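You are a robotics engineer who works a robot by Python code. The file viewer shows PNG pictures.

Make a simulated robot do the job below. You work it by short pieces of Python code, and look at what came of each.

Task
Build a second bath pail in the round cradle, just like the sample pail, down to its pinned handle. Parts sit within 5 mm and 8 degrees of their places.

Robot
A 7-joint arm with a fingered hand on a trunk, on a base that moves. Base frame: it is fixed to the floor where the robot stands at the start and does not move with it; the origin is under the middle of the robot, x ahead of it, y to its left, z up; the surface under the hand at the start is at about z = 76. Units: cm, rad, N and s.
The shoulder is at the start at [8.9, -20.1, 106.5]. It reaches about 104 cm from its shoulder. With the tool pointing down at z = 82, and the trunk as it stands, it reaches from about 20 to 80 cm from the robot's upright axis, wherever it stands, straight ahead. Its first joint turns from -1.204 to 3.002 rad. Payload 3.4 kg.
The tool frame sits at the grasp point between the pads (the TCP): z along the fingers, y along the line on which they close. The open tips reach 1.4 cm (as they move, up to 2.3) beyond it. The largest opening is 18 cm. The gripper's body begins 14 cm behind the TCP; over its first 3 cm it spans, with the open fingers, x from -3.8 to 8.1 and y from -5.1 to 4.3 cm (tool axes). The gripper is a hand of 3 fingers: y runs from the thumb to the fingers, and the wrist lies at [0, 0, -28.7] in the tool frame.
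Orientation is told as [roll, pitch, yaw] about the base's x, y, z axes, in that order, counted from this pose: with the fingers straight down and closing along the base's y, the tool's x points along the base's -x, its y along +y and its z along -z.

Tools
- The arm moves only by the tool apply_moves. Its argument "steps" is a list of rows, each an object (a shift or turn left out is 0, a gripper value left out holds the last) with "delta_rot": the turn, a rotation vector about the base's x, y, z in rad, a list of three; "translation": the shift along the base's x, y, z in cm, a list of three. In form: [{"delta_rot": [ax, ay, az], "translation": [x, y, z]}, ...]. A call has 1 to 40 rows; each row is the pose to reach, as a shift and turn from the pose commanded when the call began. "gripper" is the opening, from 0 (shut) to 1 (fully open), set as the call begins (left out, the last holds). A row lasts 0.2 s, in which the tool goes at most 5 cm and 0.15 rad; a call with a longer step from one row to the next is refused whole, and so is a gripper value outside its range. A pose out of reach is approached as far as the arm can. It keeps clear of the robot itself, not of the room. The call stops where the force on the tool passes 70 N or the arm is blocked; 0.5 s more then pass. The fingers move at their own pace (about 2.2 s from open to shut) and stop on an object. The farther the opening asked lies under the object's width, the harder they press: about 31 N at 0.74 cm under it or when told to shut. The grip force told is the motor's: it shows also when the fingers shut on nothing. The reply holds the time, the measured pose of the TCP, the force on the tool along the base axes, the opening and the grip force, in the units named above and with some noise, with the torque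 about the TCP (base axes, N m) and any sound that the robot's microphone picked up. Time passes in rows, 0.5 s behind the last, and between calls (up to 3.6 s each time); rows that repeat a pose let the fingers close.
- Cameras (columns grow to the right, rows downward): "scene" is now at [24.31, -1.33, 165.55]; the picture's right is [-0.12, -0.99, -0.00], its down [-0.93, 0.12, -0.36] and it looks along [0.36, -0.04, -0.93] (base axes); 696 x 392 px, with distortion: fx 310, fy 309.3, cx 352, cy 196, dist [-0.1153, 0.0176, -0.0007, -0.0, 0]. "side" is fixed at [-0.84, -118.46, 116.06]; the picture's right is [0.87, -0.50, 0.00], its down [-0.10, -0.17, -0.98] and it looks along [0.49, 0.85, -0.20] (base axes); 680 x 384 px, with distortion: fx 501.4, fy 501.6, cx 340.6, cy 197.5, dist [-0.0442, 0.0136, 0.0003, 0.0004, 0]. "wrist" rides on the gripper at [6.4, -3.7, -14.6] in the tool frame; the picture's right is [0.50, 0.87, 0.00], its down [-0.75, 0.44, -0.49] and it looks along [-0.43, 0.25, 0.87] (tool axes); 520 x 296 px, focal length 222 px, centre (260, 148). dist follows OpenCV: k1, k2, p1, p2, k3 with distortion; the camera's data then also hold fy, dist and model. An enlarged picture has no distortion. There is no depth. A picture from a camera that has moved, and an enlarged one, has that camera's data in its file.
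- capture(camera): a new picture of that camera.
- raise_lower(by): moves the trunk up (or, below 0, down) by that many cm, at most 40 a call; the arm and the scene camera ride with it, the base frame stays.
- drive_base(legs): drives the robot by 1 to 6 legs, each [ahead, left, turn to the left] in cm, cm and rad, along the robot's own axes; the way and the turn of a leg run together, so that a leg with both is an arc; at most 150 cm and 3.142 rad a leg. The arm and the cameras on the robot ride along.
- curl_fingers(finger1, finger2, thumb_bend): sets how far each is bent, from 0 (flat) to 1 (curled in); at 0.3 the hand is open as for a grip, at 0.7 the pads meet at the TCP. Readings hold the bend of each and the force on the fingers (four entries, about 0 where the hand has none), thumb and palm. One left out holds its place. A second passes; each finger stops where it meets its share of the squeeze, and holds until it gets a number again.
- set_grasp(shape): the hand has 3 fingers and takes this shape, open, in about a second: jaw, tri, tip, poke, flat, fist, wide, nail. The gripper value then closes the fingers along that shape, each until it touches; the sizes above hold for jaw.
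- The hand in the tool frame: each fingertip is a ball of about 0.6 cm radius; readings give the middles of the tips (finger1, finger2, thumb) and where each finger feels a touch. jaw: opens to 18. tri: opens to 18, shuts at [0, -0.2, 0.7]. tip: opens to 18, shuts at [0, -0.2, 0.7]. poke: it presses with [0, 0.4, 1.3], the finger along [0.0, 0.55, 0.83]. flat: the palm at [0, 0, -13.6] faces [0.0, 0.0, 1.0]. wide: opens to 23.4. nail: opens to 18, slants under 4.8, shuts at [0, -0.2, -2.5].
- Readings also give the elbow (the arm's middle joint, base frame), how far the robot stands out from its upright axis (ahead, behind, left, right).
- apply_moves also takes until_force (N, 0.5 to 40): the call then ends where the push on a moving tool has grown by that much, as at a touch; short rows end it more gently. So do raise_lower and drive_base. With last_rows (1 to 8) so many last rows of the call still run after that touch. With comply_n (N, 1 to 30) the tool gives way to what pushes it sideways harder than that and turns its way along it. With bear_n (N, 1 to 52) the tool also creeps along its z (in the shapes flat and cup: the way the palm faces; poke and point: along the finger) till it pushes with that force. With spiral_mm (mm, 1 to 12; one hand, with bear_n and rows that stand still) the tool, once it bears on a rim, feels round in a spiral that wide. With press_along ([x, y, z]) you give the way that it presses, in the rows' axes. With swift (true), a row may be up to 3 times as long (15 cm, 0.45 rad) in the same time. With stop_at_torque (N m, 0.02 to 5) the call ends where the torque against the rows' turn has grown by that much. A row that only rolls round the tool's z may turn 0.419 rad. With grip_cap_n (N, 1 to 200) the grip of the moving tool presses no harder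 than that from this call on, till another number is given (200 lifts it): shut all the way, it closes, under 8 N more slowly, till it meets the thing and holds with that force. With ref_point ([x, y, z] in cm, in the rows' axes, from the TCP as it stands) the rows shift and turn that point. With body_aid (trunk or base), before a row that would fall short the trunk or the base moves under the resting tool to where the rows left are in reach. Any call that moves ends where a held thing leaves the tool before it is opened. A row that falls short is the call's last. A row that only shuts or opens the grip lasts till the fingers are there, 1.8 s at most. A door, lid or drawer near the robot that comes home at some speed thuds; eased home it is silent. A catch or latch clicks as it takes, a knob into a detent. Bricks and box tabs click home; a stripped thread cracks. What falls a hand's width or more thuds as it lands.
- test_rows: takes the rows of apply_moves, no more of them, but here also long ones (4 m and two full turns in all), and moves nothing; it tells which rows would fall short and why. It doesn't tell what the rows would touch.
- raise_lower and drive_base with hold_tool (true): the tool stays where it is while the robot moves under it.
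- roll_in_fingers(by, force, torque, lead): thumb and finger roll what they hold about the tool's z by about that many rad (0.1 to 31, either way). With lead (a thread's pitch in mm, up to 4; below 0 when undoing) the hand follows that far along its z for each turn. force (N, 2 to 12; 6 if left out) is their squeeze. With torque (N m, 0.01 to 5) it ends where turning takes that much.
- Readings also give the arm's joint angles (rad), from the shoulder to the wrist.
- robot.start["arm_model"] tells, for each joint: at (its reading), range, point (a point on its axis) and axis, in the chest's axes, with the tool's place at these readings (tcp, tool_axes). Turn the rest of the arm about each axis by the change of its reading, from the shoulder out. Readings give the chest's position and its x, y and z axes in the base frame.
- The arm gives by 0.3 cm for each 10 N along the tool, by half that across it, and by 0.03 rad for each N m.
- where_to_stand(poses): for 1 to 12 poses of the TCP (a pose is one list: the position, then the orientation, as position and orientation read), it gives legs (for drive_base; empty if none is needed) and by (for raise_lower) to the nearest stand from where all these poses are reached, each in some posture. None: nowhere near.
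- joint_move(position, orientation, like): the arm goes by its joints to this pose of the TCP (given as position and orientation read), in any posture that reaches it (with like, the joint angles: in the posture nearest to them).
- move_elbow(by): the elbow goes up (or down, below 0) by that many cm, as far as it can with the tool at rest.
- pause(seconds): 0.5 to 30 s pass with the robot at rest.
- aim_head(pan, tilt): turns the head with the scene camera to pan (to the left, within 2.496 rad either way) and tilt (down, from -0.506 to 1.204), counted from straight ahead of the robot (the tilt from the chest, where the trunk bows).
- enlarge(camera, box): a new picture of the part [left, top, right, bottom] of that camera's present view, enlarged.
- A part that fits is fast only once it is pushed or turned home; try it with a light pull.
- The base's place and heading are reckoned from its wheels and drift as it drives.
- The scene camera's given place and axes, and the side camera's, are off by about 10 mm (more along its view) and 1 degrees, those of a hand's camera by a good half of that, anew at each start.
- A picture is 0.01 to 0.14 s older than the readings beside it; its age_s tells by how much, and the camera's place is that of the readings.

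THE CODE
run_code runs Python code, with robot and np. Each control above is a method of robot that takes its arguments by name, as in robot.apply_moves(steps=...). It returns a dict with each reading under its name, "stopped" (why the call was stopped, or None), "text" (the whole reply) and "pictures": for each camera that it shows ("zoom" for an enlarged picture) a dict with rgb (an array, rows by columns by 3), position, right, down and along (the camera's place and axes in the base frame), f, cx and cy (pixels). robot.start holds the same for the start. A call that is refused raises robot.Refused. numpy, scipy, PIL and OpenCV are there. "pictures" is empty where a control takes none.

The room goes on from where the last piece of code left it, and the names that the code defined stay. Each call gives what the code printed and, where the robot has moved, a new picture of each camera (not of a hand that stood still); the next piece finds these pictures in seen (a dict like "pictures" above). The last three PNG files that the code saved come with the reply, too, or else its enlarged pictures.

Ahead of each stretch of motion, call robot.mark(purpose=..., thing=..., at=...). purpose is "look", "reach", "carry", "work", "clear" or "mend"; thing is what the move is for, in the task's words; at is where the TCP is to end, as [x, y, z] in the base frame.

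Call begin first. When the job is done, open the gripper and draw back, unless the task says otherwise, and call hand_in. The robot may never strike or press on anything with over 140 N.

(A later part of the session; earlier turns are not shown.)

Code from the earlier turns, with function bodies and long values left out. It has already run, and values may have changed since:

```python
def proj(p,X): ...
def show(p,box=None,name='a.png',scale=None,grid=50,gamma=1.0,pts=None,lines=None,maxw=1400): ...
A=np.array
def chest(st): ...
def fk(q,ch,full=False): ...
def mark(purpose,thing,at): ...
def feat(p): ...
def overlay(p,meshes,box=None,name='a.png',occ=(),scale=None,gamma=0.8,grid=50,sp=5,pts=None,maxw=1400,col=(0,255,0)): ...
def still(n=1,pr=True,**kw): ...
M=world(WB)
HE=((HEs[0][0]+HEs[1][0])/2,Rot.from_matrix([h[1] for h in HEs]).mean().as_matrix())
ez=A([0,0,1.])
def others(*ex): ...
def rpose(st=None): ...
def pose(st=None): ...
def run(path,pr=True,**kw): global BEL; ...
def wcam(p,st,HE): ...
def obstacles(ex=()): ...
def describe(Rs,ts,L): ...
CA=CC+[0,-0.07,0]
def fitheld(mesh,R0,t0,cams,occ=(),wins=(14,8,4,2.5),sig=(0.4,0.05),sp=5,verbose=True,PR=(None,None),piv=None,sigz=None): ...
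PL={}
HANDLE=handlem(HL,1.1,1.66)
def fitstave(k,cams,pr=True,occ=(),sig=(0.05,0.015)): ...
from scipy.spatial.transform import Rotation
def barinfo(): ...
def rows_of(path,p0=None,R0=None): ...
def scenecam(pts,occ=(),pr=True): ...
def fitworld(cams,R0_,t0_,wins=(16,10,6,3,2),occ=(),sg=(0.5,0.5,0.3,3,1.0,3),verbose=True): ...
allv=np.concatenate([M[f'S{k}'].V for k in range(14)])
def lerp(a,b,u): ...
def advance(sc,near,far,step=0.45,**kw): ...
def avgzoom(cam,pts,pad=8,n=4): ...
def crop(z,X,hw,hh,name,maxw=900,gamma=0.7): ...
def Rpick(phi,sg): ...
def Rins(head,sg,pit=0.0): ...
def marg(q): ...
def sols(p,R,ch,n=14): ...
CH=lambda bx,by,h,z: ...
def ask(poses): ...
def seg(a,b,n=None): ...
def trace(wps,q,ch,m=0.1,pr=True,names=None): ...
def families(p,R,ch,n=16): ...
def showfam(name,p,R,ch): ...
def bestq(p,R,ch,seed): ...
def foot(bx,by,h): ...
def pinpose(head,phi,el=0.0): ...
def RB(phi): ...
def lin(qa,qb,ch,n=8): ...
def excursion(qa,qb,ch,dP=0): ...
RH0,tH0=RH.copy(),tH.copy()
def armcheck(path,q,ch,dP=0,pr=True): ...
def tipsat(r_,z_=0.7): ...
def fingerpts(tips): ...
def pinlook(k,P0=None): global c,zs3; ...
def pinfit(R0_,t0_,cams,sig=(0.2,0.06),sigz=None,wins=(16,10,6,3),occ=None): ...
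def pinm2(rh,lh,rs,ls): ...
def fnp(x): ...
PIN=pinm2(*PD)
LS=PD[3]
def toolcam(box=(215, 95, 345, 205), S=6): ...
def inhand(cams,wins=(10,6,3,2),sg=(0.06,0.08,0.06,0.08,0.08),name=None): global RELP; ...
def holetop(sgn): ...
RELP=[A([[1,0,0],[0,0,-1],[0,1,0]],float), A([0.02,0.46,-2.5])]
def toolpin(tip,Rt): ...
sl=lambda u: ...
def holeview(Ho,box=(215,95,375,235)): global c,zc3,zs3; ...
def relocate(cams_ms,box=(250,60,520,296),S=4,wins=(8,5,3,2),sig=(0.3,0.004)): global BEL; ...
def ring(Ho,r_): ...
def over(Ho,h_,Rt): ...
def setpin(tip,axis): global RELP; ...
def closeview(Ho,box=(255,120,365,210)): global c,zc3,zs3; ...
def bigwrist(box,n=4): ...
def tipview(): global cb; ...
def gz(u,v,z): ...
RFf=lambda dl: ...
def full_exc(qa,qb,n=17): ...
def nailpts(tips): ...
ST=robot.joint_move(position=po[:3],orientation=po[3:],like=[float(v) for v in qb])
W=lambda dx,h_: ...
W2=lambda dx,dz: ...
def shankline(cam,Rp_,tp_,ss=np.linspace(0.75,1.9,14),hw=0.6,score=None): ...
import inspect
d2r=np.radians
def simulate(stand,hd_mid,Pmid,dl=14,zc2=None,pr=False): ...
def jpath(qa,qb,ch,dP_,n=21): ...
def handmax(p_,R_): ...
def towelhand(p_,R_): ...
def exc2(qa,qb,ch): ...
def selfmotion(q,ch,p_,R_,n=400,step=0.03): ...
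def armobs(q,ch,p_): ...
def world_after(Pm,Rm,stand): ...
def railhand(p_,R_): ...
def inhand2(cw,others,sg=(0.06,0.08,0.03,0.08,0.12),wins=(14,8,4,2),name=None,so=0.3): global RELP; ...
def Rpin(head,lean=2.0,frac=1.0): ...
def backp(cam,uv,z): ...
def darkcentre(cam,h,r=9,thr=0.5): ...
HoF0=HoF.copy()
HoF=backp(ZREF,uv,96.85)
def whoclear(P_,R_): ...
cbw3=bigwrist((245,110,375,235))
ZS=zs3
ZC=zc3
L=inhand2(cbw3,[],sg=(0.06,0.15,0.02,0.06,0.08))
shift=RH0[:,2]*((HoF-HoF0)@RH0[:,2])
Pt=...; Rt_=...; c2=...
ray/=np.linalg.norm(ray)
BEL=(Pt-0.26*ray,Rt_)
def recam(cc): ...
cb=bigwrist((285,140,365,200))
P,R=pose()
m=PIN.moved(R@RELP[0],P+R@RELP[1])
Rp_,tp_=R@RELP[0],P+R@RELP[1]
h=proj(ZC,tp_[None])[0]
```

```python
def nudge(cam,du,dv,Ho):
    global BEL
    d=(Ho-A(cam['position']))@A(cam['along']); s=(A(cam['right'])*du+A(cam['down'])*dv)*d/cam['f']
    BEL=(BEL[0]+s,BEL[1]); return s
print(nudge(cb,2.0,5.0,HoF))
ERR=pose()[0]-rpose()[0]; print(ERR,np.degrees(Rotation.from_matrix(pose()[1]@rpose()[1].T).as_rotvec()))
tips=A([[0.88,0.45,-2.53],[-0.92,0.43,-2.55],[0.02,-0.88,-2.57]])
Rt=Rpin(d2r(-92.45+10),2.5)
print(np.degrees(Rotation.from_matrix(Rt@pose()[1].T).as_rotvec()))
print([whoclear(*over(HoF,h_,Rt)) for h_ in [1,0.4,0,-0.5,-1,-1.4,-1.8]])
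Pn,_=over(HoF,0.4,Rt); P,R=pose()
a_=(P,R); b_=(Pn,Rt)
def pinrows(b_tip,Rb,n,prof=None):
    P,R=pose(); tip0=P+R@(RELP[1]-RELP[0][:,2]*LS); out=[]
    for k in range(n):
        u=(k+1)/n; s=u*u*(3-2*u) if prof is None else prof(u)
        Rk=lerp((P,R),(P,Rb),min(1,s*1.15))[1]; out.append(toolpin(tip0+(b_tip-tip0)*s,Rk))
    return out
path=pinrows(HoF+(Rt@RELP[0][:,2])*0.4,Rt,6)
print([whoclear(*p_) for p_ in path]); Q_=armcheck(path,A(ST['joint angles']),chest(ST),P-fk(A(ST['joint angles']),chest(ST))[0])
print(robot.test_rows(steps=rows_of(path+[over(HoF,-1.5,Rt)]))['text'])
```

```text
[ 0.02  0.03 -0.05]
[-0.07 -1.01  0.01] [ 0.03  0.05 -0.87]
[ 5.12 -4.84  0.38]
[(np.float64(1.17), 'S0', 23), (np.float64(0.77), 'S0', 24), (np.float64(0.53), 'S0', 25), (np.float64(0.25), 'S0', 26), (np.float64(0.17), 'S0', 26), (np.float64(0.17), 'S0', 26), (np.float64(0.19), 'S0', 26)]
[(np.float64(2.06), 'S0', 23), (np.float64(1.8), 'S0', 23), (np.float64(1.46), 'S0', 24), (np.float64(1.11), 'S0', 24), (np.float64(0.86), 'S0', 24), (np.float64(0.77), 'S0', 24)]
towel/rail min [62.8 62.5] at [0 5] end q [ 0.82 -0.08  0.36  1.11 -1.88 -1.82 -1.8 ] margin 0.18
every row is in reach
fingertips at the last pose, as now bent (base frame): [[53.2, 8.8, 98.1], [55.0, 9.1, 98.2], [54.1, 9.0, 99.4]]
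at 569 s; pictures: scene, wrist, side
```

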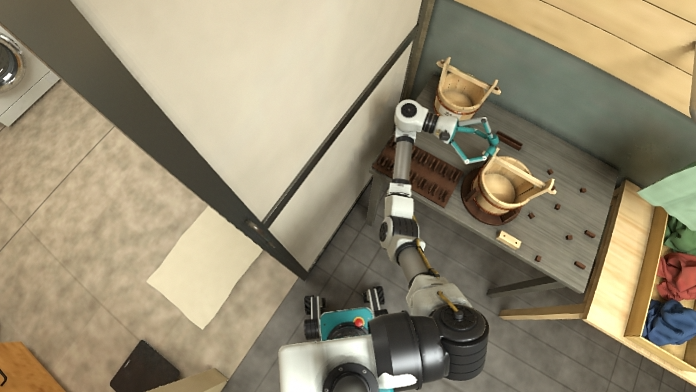

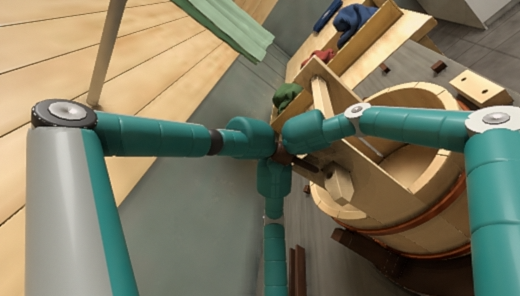

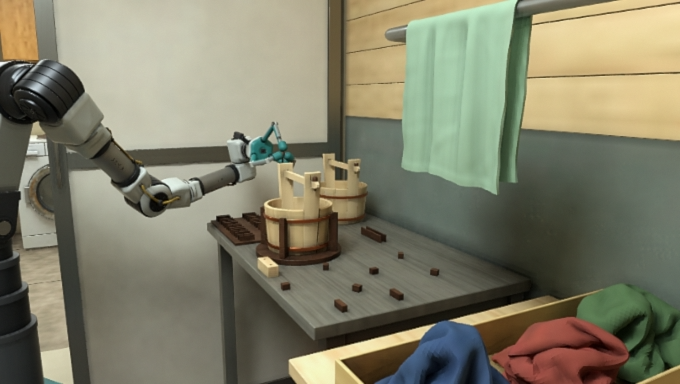

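```python
mark('carry','second pin',over(HoF,-1.5,Rt)[0])
run(path)
def farview(refit=False):
    global cb,ZS,ZC
    cb=bigwrist((255,120,355,200))
    if refit: inhand2(cb,[],sg=(0.06,0.1,0.02,0.04,0.05),wins=(8,4,2))
    P,R=pose(); Rp_,tp_=R@RELP[0],P+R@RELP[1]; m=PIN.moved(Rp_,tp_)
    print('tip-hole',(tp_-Rp_[:,2]*LS-HoF).round(2),'axis',Rp_[:,2].round(3))
    h=proj(cb,HoF[None])[0]; print('hole px',h.round(1))
    overlay(cb,[m],box=(max(0,int(h[0]-230)),max(0,int(h[1]-140)),int(h[0]+50),int(h[1]+50)),name='a.png',maxw=1400,gamma=0.6,grid=20,sp=4,pts=ring(HoF,0.34)[::2])
    ZS=avgzoom('side',np.r_[M['handle'].V,M['S0'].V,M['S7'].V,[HoF+ez*6]],10,4); h=proj(ZS,tp_[None])[0]
    overlay(ZS,[m,M['S0']],box=(int(h[0]-50),int(h[1]-45),int(h[0]+60),int(h[1]+65)),name='b.png',maxw=800,grid=10000,gamma=0.6,sp=2)
    ZC=scenecam(np.r_[allv,M['handle'].V],occ=[m],pr=False); h=proj(ZC,tp_[None])[0]
    overlay(ZC,[m,M['S0']],box=(int(h[0]-50),int(h[1]-45),int(h[0]+70),int(h[1]+65)),name='c.png',maxw=800,grid=10000,gamma=0.7,sp=2)
farview()
```

```text
t 570.6 stop None 
 pos [54.48, 6.48, 100.39] ori [-1.527, 0.025, 0.145] F [0.4, -0.3, -0.3] M [0.01, -0.01, 0.02] w 0.87 gf 4.3 
 tips [[0.87, 0.47, -2.52], [-0.93, 0.38, -2.58], [0.02, -0.88, -2.58]] ff [2.4, 2.5, 0.0, 0.1, 0.8, 0.0] 
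 q [0.806, -0.082, 0.353, 1.129, -1.876, -1.805, -1.808] elbow [18.85, 21.87, 90.65]
 extra {'touch': [[0.6, 0.47, -2.53], [-0.63, 0.48, -2.49], [-0.02, -0.32, -2.52]], "joints allow a turn about the tool's z of": [4.712, -1.222]}
tip-hole [0.   0.02 0.4 ] axis [0.   0.04 1.  ]
hole px [406.3 319.3]
a.png box [176, 179, 456, 369] scale 5.000
b.png box [198, 85, 308, 195] scale 7.273
c.png box [227, 58, 347, 168] scale 6.667
at 571 s; pictures: scene, wrist, side, a.png, b.png, c.png
```

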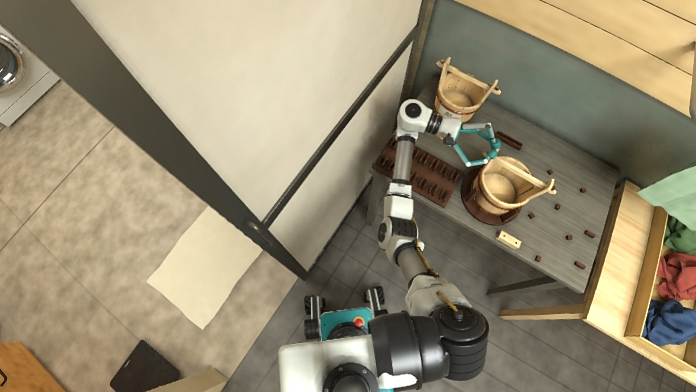

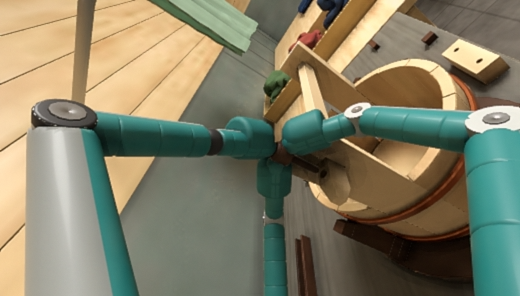

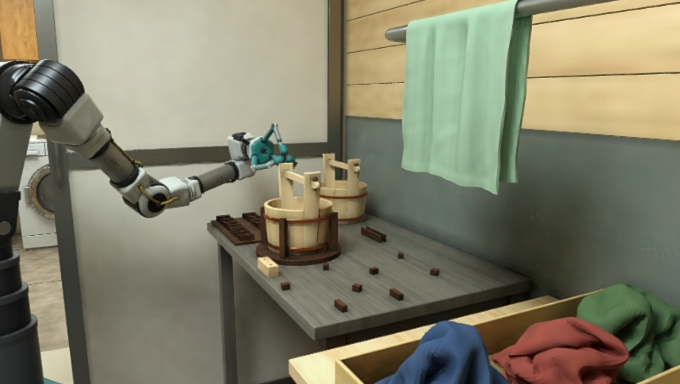

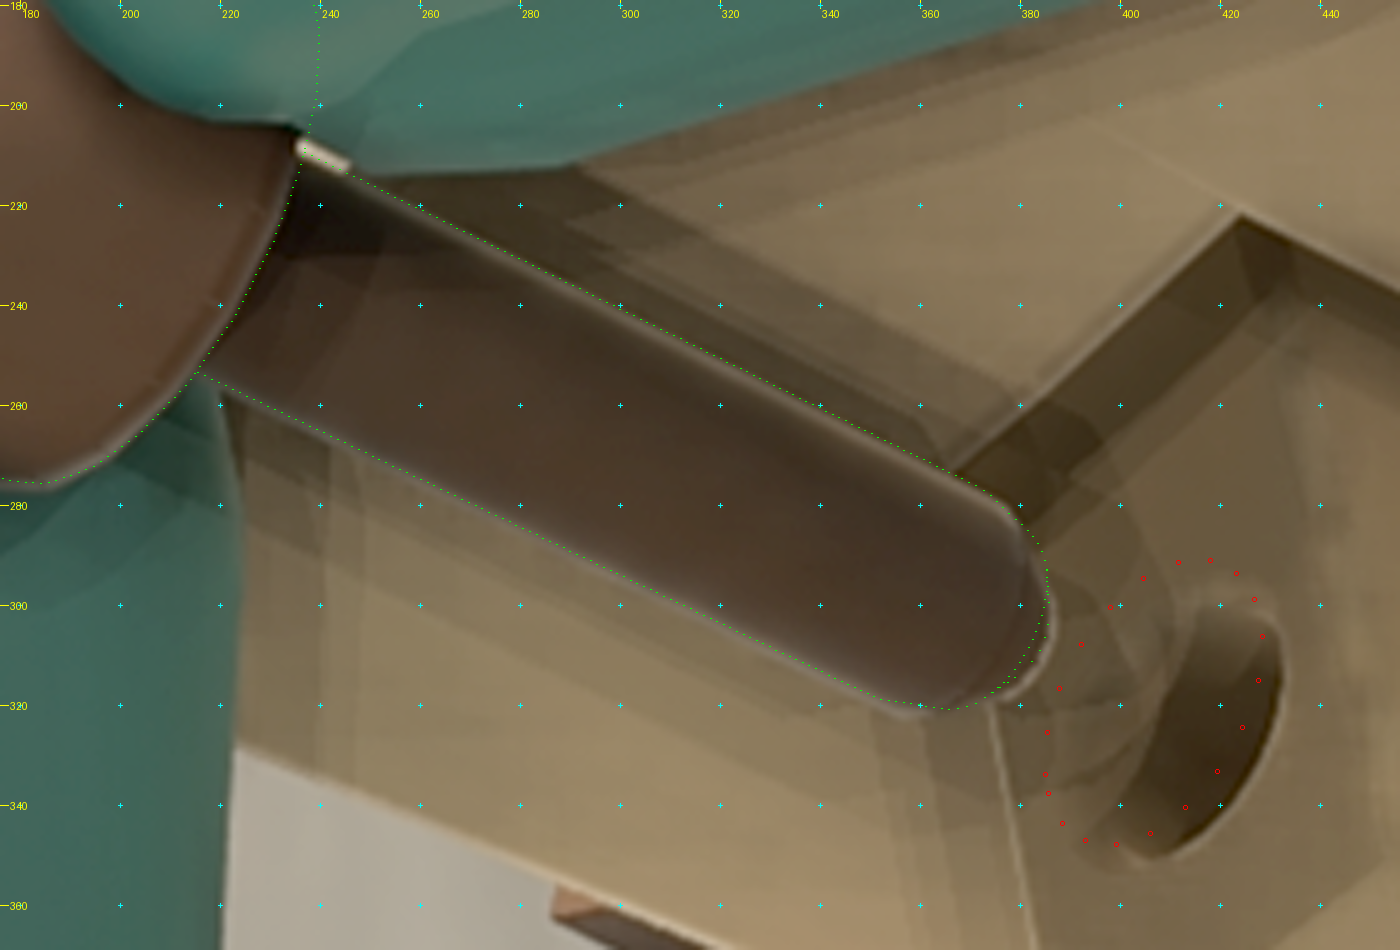

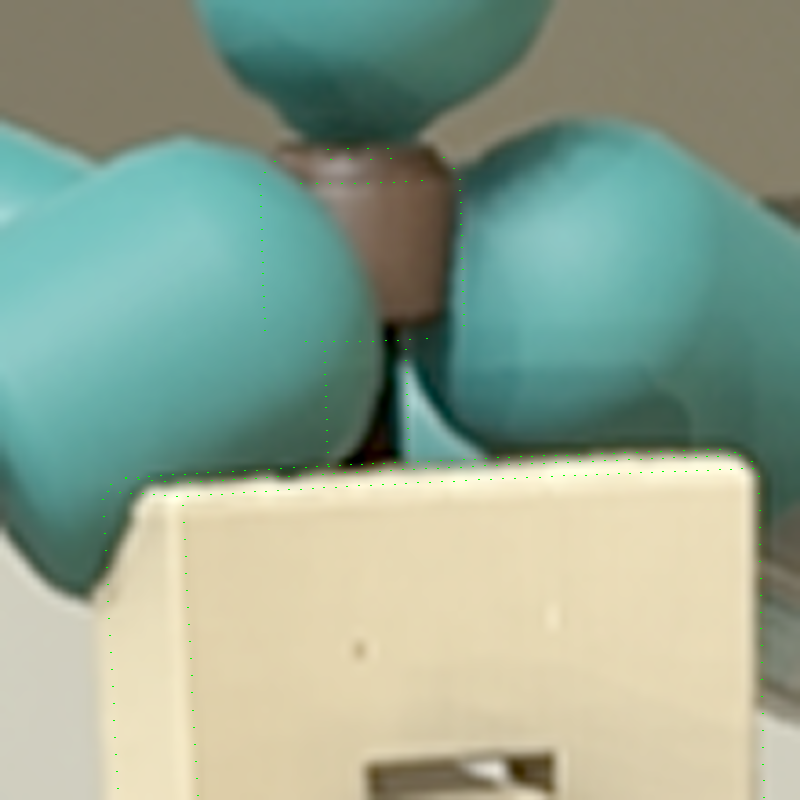

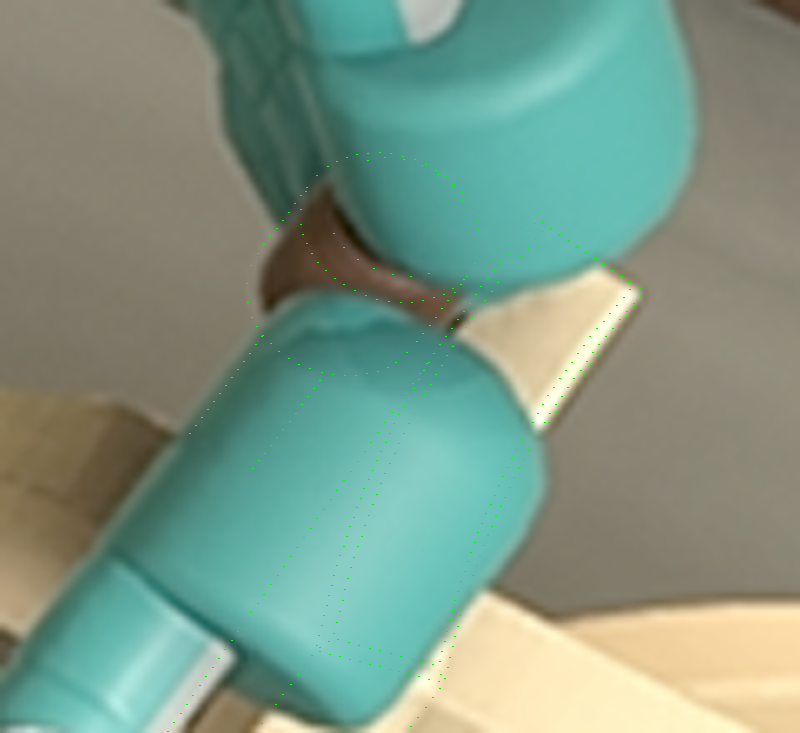

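```python
print(nudge(cb,-4.5,-4.0,HoF)); ray=HoF-A(cb['position']); ray/=np.linalg.norm(ray); BEL=(BEL[0]+0.03*ray,BEL[1])
ERR=pose()[0]-rpose()[0]; print(ERR)
P,R=pose(); print((P+R@(RELP[1]-RELP[0][:,2]*LS)-HoF).round(2))
hs=[0.35,0.25,0.15,0.05,-0.05,-0.15,-0.25,-0.37,-0.5,-0.65,-0.8,-0.98,-1.16,-1.34,-1.5,-1.6]
mark('carry','second pin',over(HoF,-1.6,Rt)[0])
run([over(HoF,h_,Rt) for h_ in hs],until_force=2.2)
farview()
```

```text
[-0.   -0.03  0.06]
[-0.09 -0.97  0.06]
[ 0.01 -0.03  0.44]
t 574.2 stop None 
 pos [54.43, 6.54, 98.41] ori [-1.527, 0.025, 0.145] F [0.7, 0.1, -0.2] M [0.01, -0.03, 0.01] w 0.87 gf 3.9 
 tips [[0.87, 0.47, -2.52], [-0.93, 0.38, -2.58], [0.02, -0.88, -2.58]] ff [2.5, 2.4, 0.0, 0.0, 0.7, 0.0] 
 q [0.791, -0.082, 0.36, 1.103, -1.866, -1.81, -1.763] elbow [18.28, 21.24, 90.32]
 extra {'touch': [[0.58, 0.48, -2.45], [-0.62, 0.53, -2.51], [0.03, -0.34, -2.59]], "joints allow a turn about the tool's z of": [4.712, -1.222]}
tip-hole [-0.   -0.07 -1.6 ] axis [0.   0.04 1.  ]
hole px [262.6 249.1]
a.png box [32, 109, 312, 299] scale 5.000
b.png box [199, 129, 309, 239] scale 7.273
c.png box [210, 79, 330, 189] scale 6.667
at 574 s; pictures: scene, wrist, side, a.png, b.png, c.png
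```

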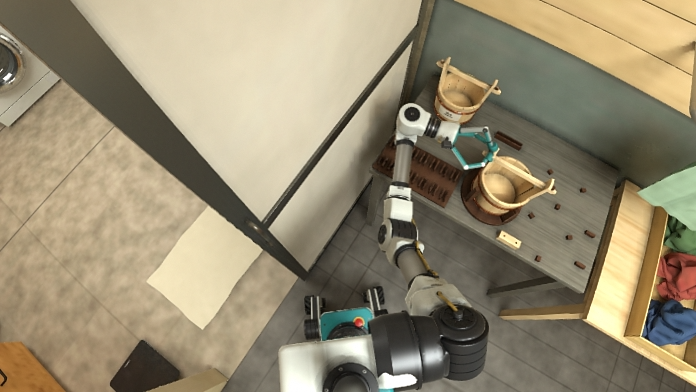

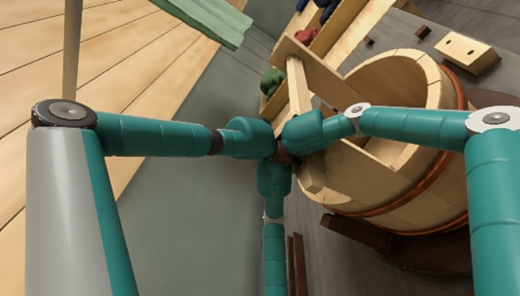

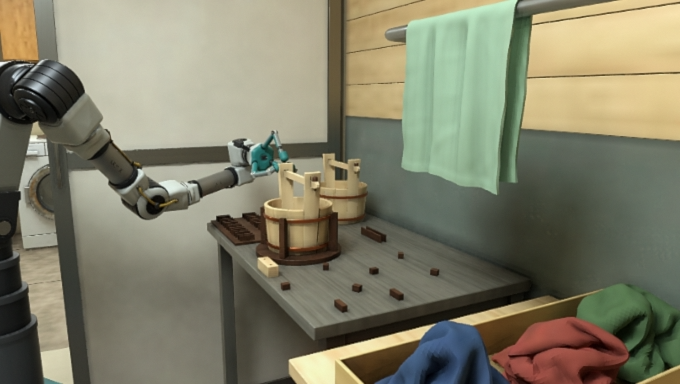

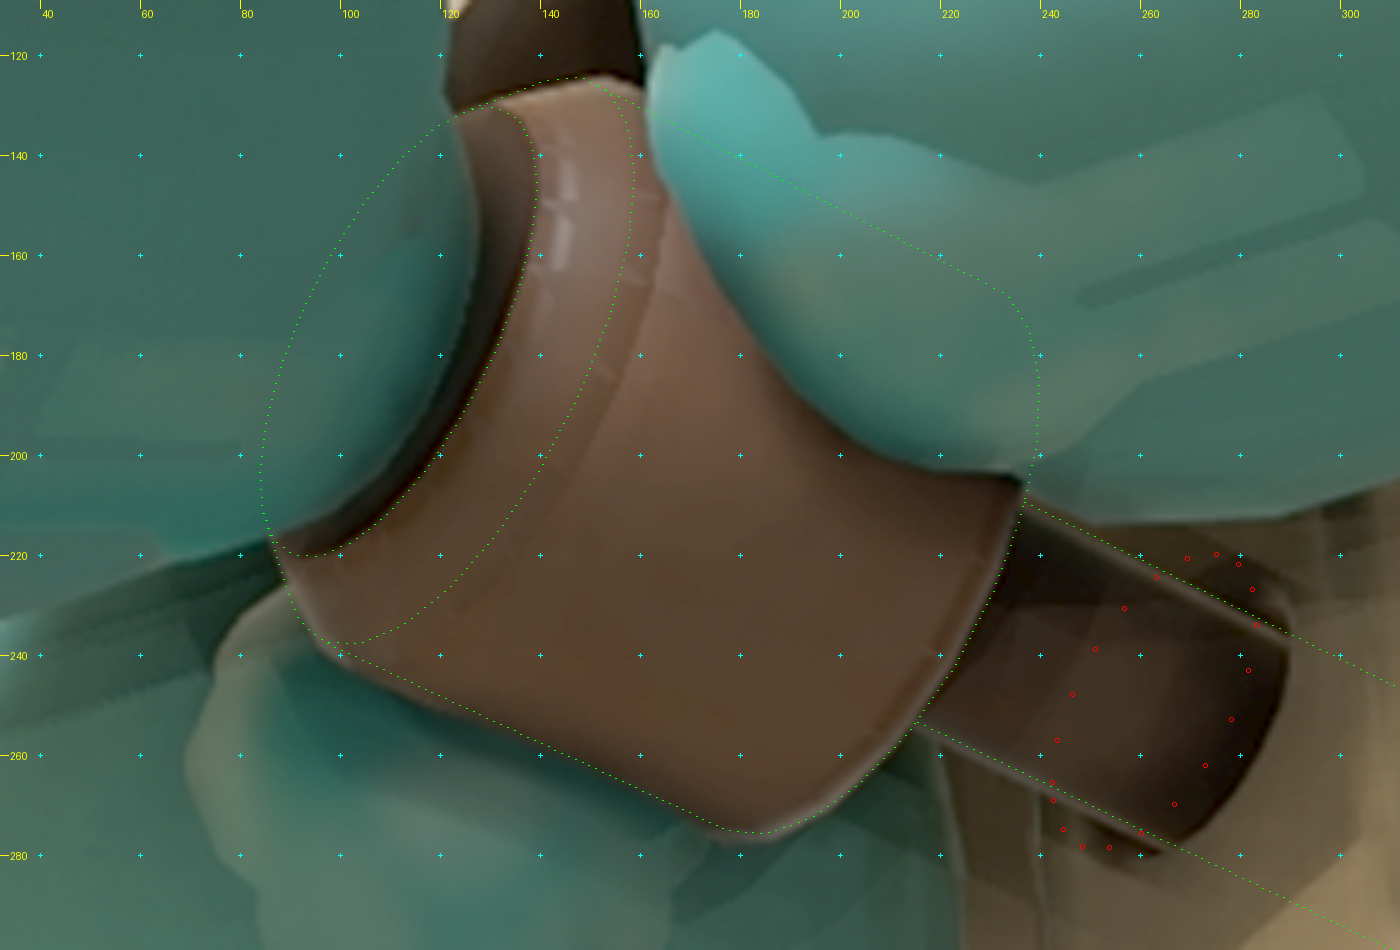

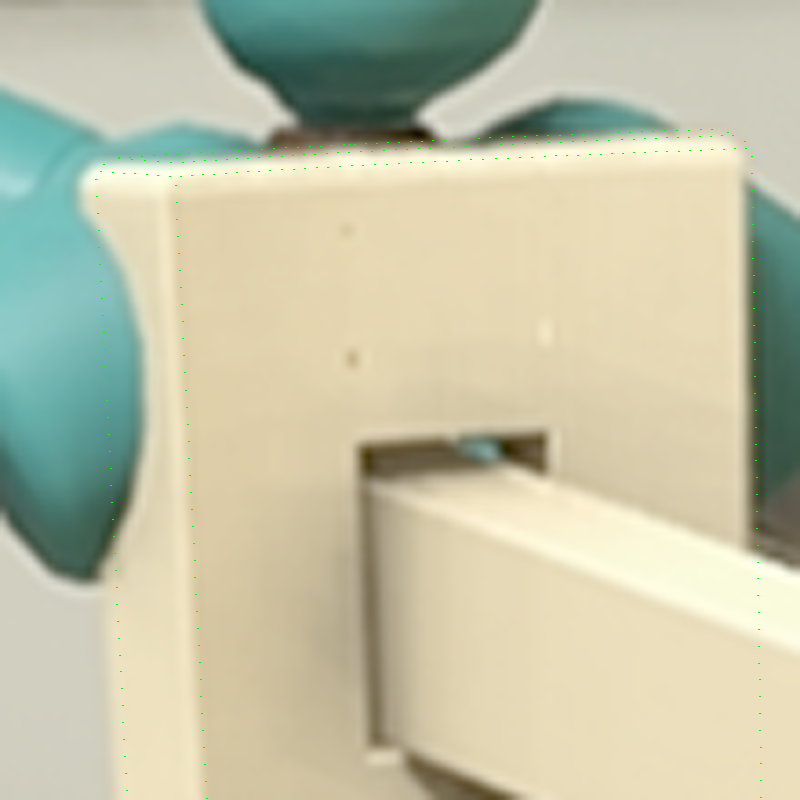

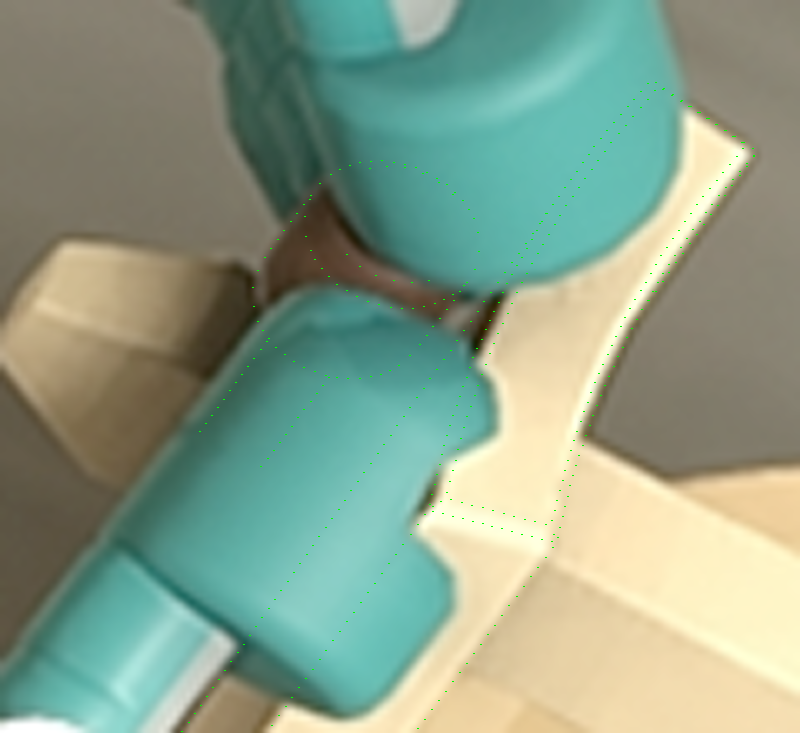

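```python
tips=A([[1.4,0.78,-2.47],[-1.4,0.78,-2.47],[0,-1.65,-2.5]])
print(whoclear(*pose()))
mark('clear','second pin',pose()[0])
still(1,gripper=2.0/18)
tips=A(ST['fingertips'])
cb=bigwrist((255,120,355,200)); show(cb,name='a.png',maxw=1100,grid=10000,gamma=0.6)
```

```text
(np.float64(0.13), 'S0', 26)
t 575.4 stop None 
 pos [54.42, 6.54, 98.4] ori [-1.527, 0.025, 0.145] F [0.2, 1.4, 0.1] M [-0.01, -0.04, 0.0] w 1.96 gf 0.1 
 tips [[1.49, 0.78, -2.49], [-1.41, 0.84, -2.52], [0.0, -1.57, -2.45]] ff [0.0, 0.0, 0.0, 0.0, 0.1, 0.1] 
 q [0.791, -0.082, 0.36, 1.103, -1.866, -1.81, -1.763] elbow [18.28, 21.24, 90.32]
 extra {'mean force': [-0.14, -0.11, 0.14], "joints allow a turn about the tool's z of": [4.712, -1.222]}
a.png box [0, 0, 600, 480] scale 1.833
at 575 s; pictures: scene, wrist, side, a.png
```

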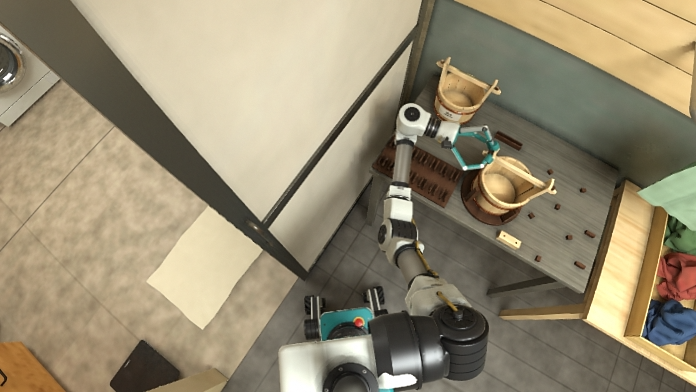

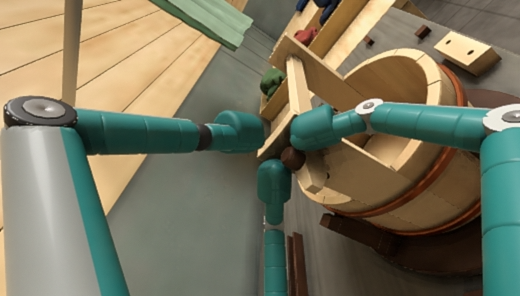

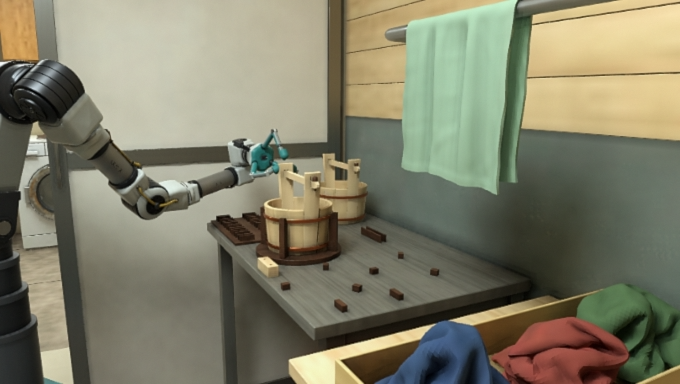

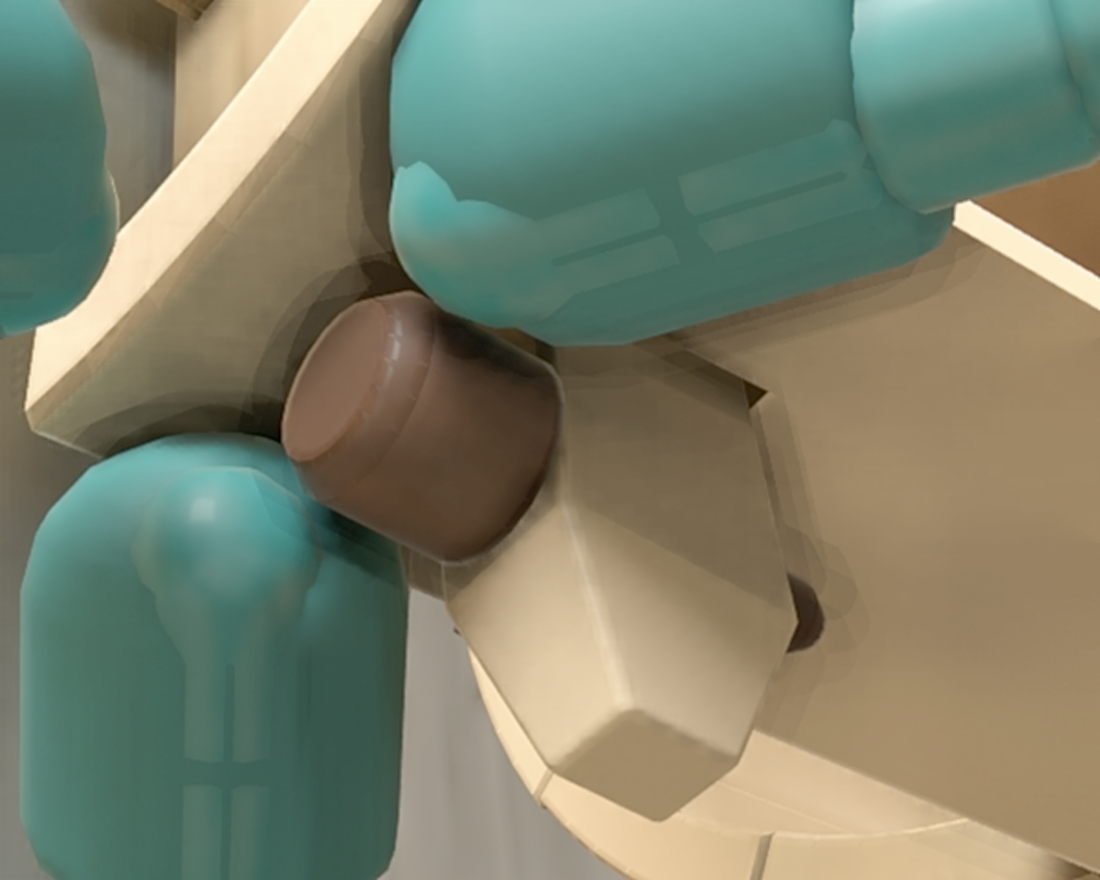

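```python
M['pinF']=PIN.moved(np.eye(3),HoF.copy())
P,R=pose(); z_=R[:,2]
path=[(P-z_*0.4+ez*0.25,R),(P-z_*1.2+ez*0.8,R),(P-z_*2.4+ez*1.8,R),(P-z_*3.6+ez*3.4,R),(P-z_*4.6+ez*5.4,R),(P-z_*5.2+ez*7.2,R),(P-z_*5.4+ez*8,R)]
TR=obstacles(())
print([whoclear(*p_) for p_ in path]); q1=A(ST['joint angles']); ch2=chest(ST); dP=P-fk(q1,ch2)[0]
Q_=armcheck(path,q1,ch2,dP); print(armobs(Q_[-1],ch2,path[-1][0]))
mark('clear','bath pail',path[-1][0])
run(path)
```

```text
[(np.float64(0.31), 'pinF', 53), (np.float64(0.87), 'pinF', 53), (np.float64(2.24), 'pinF', 53), (np.float64(4.14), 'pinF', 53), (np.float64(6.28), 'pinF', 53), (np.float64(7.96), 'S0', 23), (np.float64(8.65), 'S0', 23)]
towel/rail min [63.4 63.5] at [0 0] end q [ 0.94 -0.12  0.31  1.06 -1.94 -1.88 -1.89] margin 0.12
(np.float64(14.0), 'railN50', np.float64(14.3), np.float64(43.8))
t 577.4 stop None 
 pos [53.72, 11.86, 106.64] ori [-1.527, 0.025, 0.145] F [-0.2, -0.5, -1.0] M [0.01, -0.02, -0.01] w 1.95 gf 0.1 
 tips [[1.49, 0.78, -2.49], [-1.41, 0.84, -2.52], [0.0, -1.57, -2.45]] ff [0.0, 0.0, 0.0, 0.1, 0.0, 0.0] 
 q [0.929, -0.122, 0.298, 1.08, -1.937, -1.876, -1.892] elbow [20.12, 24.71, 94.22]
 extra {"joints allow a turn about the tool's z of": [4.887, -1.222]}
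at 577 s; pictures: scene, wrist, side
```

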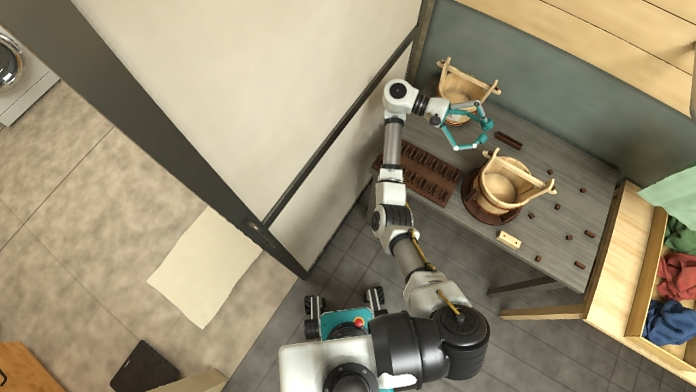

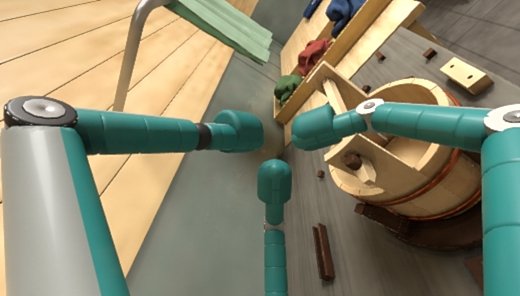

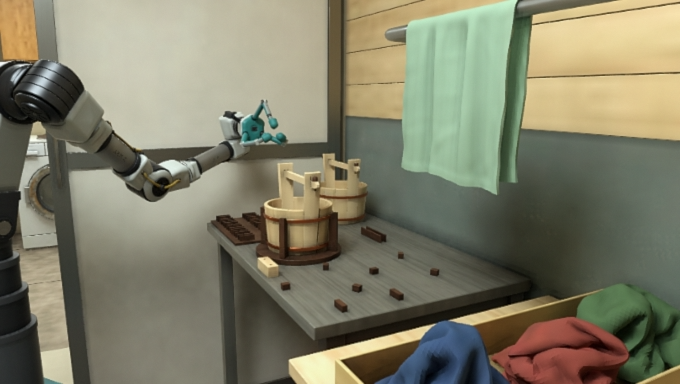

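```python
zs2=avgzoom('side',np.r_[M['handle'].V,M['base'].V,M['sample'].V,M['sT0'].V,M['sT1'].V],8,4)
show(zs2,name='a.png',maxw=1300,grid=10000)
zc2=scenecam(np.r_[allv,M['handle'].V],pr=True)
show(zc2,name='b.png',maxw=1200,grid=10000)
cw=bigwrist((300,50,490,270),2); show(cw,name='c.png',maxw=1000,grid=10000,gamma=0.8)
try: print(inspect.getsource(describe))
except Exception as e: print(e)
print({k:v[0] for k,v in PL.items()})
```

```text
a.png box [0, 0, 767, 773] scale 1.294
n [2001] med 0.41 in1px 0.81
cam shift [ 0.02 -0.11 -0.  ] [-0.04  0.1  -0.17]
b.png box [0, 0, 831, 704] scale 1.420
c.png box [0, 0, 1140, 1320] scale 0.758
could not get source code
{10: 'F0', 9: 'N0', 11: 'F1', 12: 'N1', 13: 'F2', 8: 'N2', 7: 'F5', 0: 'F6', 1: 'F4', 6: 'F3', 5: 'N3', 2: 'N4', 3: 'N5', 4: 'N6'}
at 577 s; pictures: a.png, b.png, c.png
```

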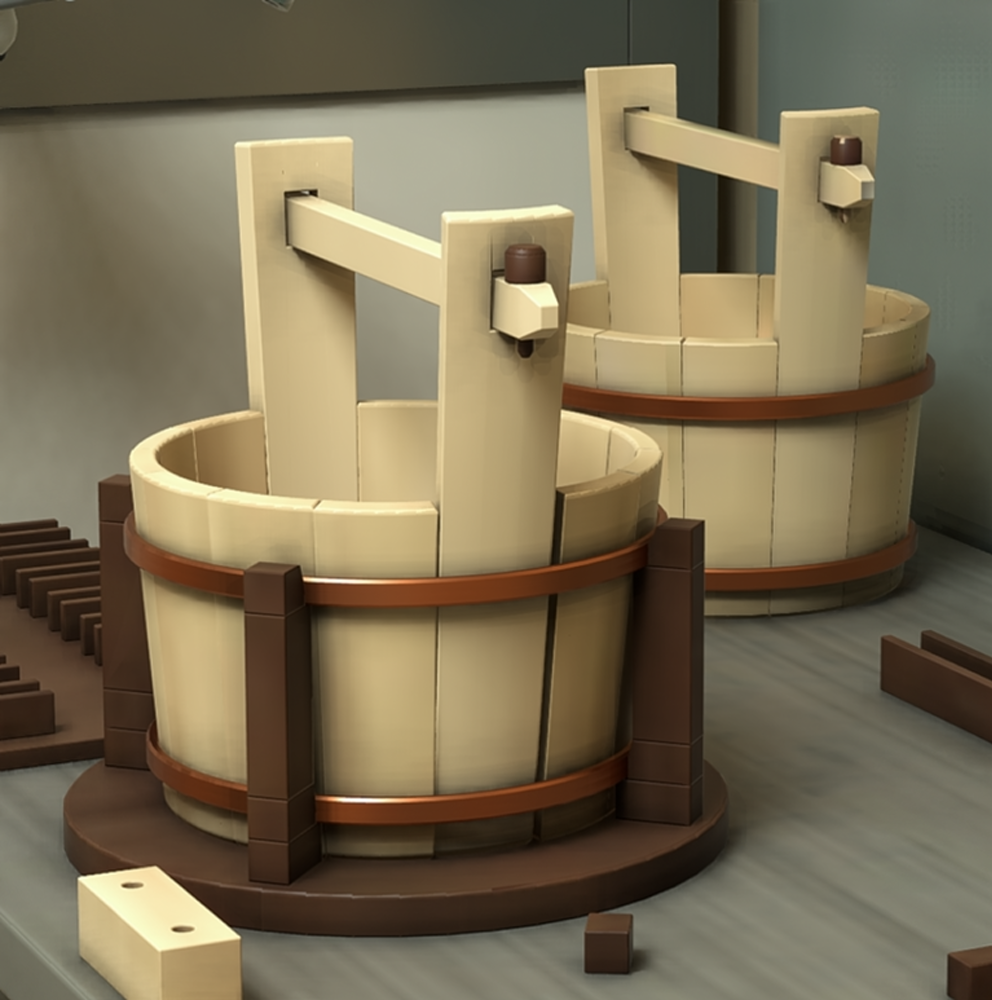

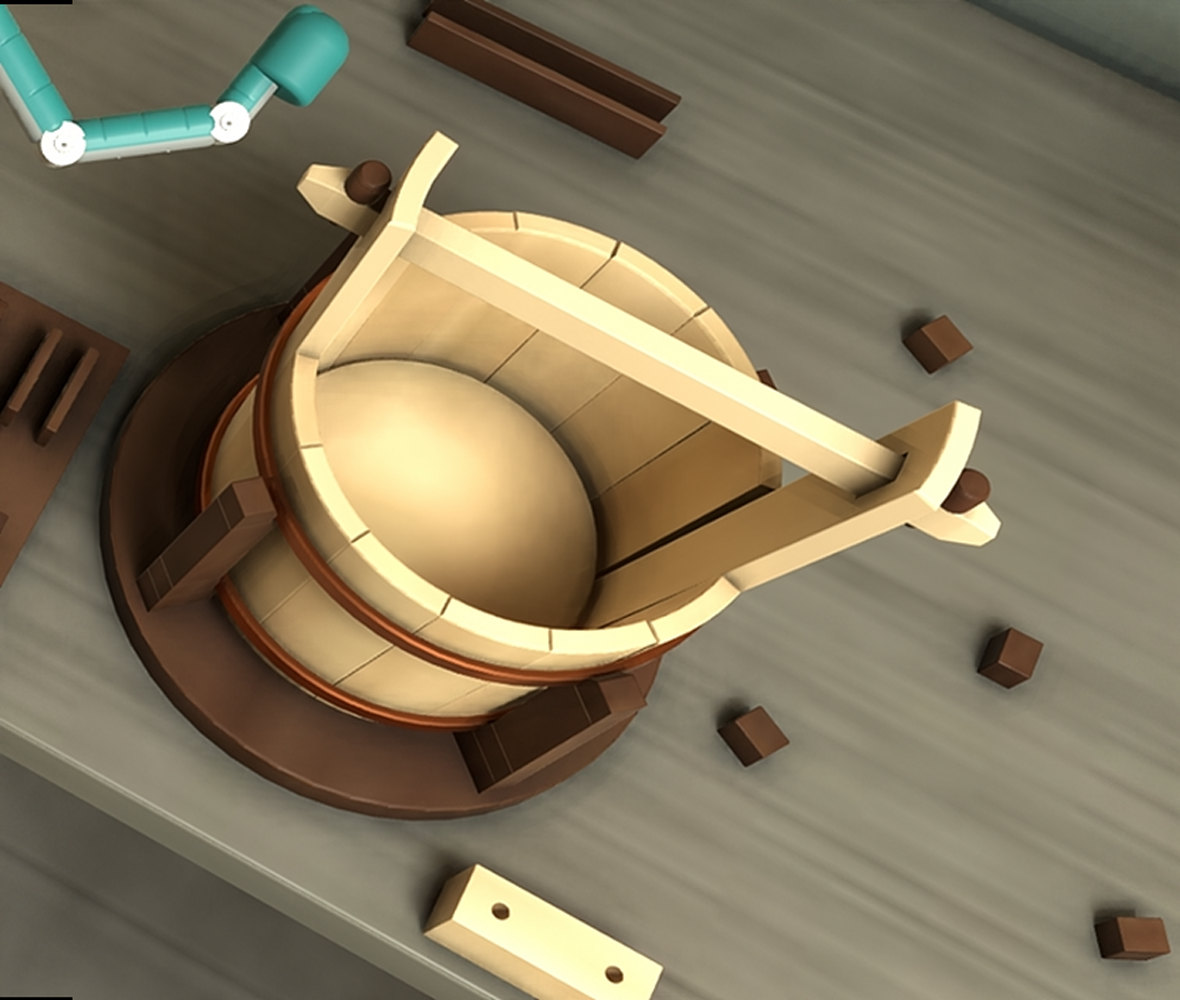

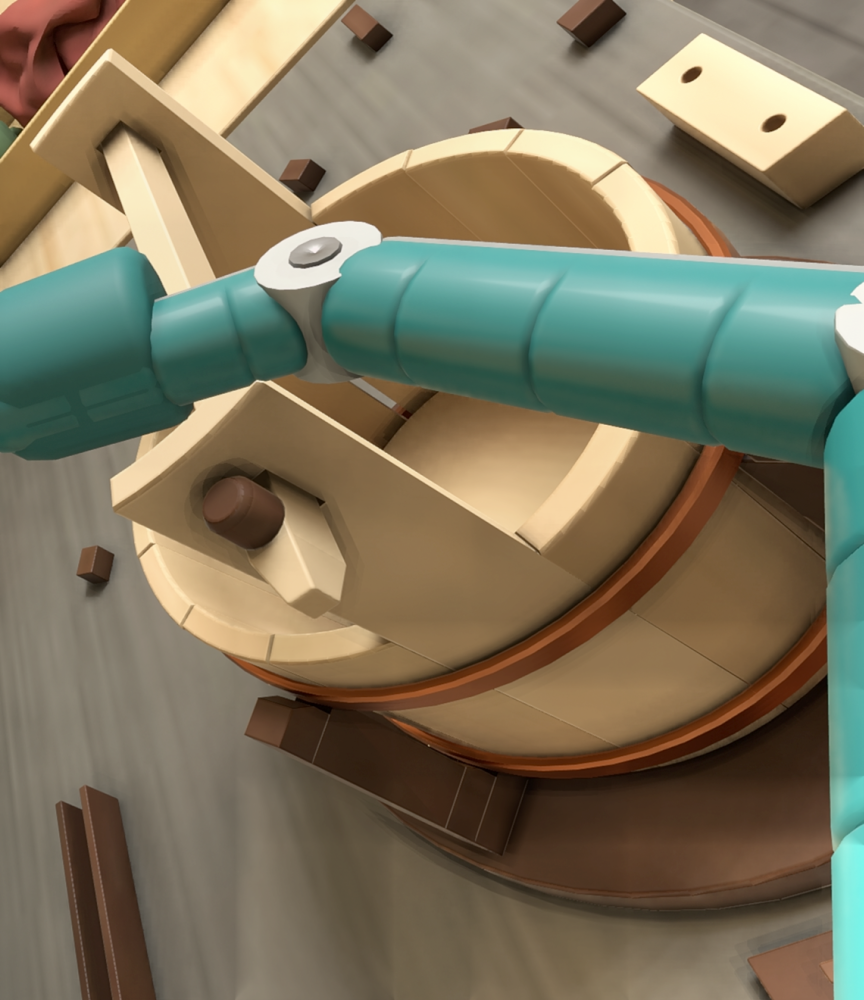

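```python
zsA=avgzoom('side',np.r_[M['handle'].V,M['base'].V,M['S0'].V,M['S7'].V],8,4); feat(zsA); feat(zc2)
for k in range(14):
    print(k,end=' '); fitstave(k,[zsA,zc2],occ=())
# offsets from an even ring
cen={k:M['S%d'%k].V.mean(0) for k in range(14)}
az=np.unwrap([np.arctan2(cen[k][1]-CA[1],cen[k][0]-CA[0]) for k in range(14)]); st=np.sign(az[1]-az[0])*2*np.pi/14
d=az-st*np.arange(14); d-=d.mean()
print('tangential cm',(d*8.4).round(2)); print('radius',[round(float(np.hypot(*(cen[k][:2]-A(CA)[:2]))),2) for k in range(14)])
print('bottom z',[round(float(M['S%d'%k].V[:,2].min()),2) for k in range(14)])
RH,tH=fitworld([zsA,zc2],RH0,tH0,wins=(6,3,2),occ=[M['S0'],M['S7'],M['pinN'],M['pinF']]); barinfo()
for nm in ['hoopS','hoopL','disc']:
    R_,t_=fitheld(M[nm],np.eye(3),np.zeros(3),[zsA,zc2],occ=others(nm),wins=(5,3,2),sig=(0.2,0.01),piv=list(M[nm].V.mean(0)),verbose=True)
    c_=M[nm].V.mean(0); print(nm,'centre',(R_@c_+t_).round(2),'off axis',((R_@c_+t_)[:2]-A(CA)[:2]).round(2),'tilt',np.degrees(np.arccos(min(1,R_[2,2]))).round(1))
print('sample hoops z above its foot',M['shD'].V[:,2].mean()-76.2,M['shU'].V[:,2].mean()-76.2,'sample handle',M['shandle'].V[:,2].mean()-76.2)
```

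```text
0 slot 0 foot r 7.51 z 77.64 lat +0.06 | top r 9.08 lat +0.01 | lean 4.2 side -0.1 twist 0.4
1 slot 1 foot r 7.48 z 77.60 lat -0.02 | top r 8.42 lat +0.03 | lean 4.5 side 0.3 twist -0.7
2 slot 2 foot r 7.45 z 77.62 lat +0.02 | top r 8.43 lat +0.03 | lean 4.7 side 0.1 twist 0.6
3 slot 3 foot r 7.47 z 77.61 lat -0.17 | top r 8.44 lat -0.06 | lean 4.7 side 0.6 twist 0.7
4 slot 4 foot r 7.33 z 77.64 lat -0.10 | top r 8.47 lat -0.10 | lean 5.5 side -0.0 twist -0.4
5 slot 5 foot r 7.28 z 77.63 lat -0.25 | top r 8.48 lat -0.12 | lean 5.8 side 0.6 twist -0.5
6 slot 6 foot r 7.09 z 77.66 lat -0.16 | top r 8.62 lat -0.17 | lean 7.4 side -0.1 twist -1.0
7 slot 7 foot r 7.20 z 77.64 lat -0.17 | top r 9.75 lat -0.19 | lean 6.8 side -0.1 twist -1.0
8 slot 8 foot r 7.34 z 77.62 lat +0.14 | top r 8.57 lat +0.17 | lean 5.9 side 0.1 twist -1.1
9 slot 9 foot r 7.39 z 77.62 lat +0.16 | top r 8.54 lat +0.23 | lean 5.5 side 0.3 twist 1.6
10 slot 10 foot r 7.48 z 77.61 lat +0.11 | top r 8.52 lat +0.16 | lean 5.0 side 0.2 twist -0.1
11 slot 11 foot r 7.42 z 77.62 lat -0.02 | top r 8.49 lat +0.13 | lean 5.1 side 0.7 twist -0.3
12 slot 12 foot r 7.54 z 77.54 lat +0.11 | top r 8.49 lat +0.01 | lean 4.6 side -0.5 twist 0.9
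13 slot 13 foot r 7.54 z 77.59 lat +0.09 | top r 8.42 lat +0.02 | lean 4.2 side -0.4 twist 0.4
tangential cm [ 0.03  0.01  0.03 -0.12 -0.1  -0.2  -0.18 -0.18  0.17  0.21  0.14  0.07  0.06  0.06]
radius [8.21, 7.87, 7.86, 7.87, 7.82, 7.8, 7.77, 8.39, 7.87, 7.88, 7.91, 7.87, 7.93, 7.89]
bottom z [77.62, 77.57, 77.59, 77.57, 77.6, 77.59, 77.61, 77.59, 77.58, 77.58, 77.58, 77.58, 77.51, 77.56]
n [128, 356] med 0.33 in1px 0.90
tip (s,dx,dz) [12.09  0.32 -0.24] centre [-0.3   0.04 -0.18] rear [-12.7   -0.24  -0.11] roll -3.0
axis at near hole [-9.1  -0.16 -0.13] far hole [ 9.1   0.25 -0.22]
n [184, 186] med 0.74 in1px 0.71
hoopS centre [53.43 -2.24 79.38] off axis [-0.02  0.08] tilt 0.2
n [197, 236] med 0.67 in1px 0.70
hoopL centre [53.44 -2.34 86.82] off axis [-0.01 -0.02] tilt 0.6
n [0, 112] med 0.46 in1px 0.91
disc centre [53.41 -2.23 79.91] off axis [-0.04  0.09] tilt 0.2
sample hoops z above its foot 1.8044974450994289 9.169938021803517 sample handle 18.55017432016004
at 577 s; pictures: 3254_zoom.png, 3255_zoom.png, 3256_zoom.png
```

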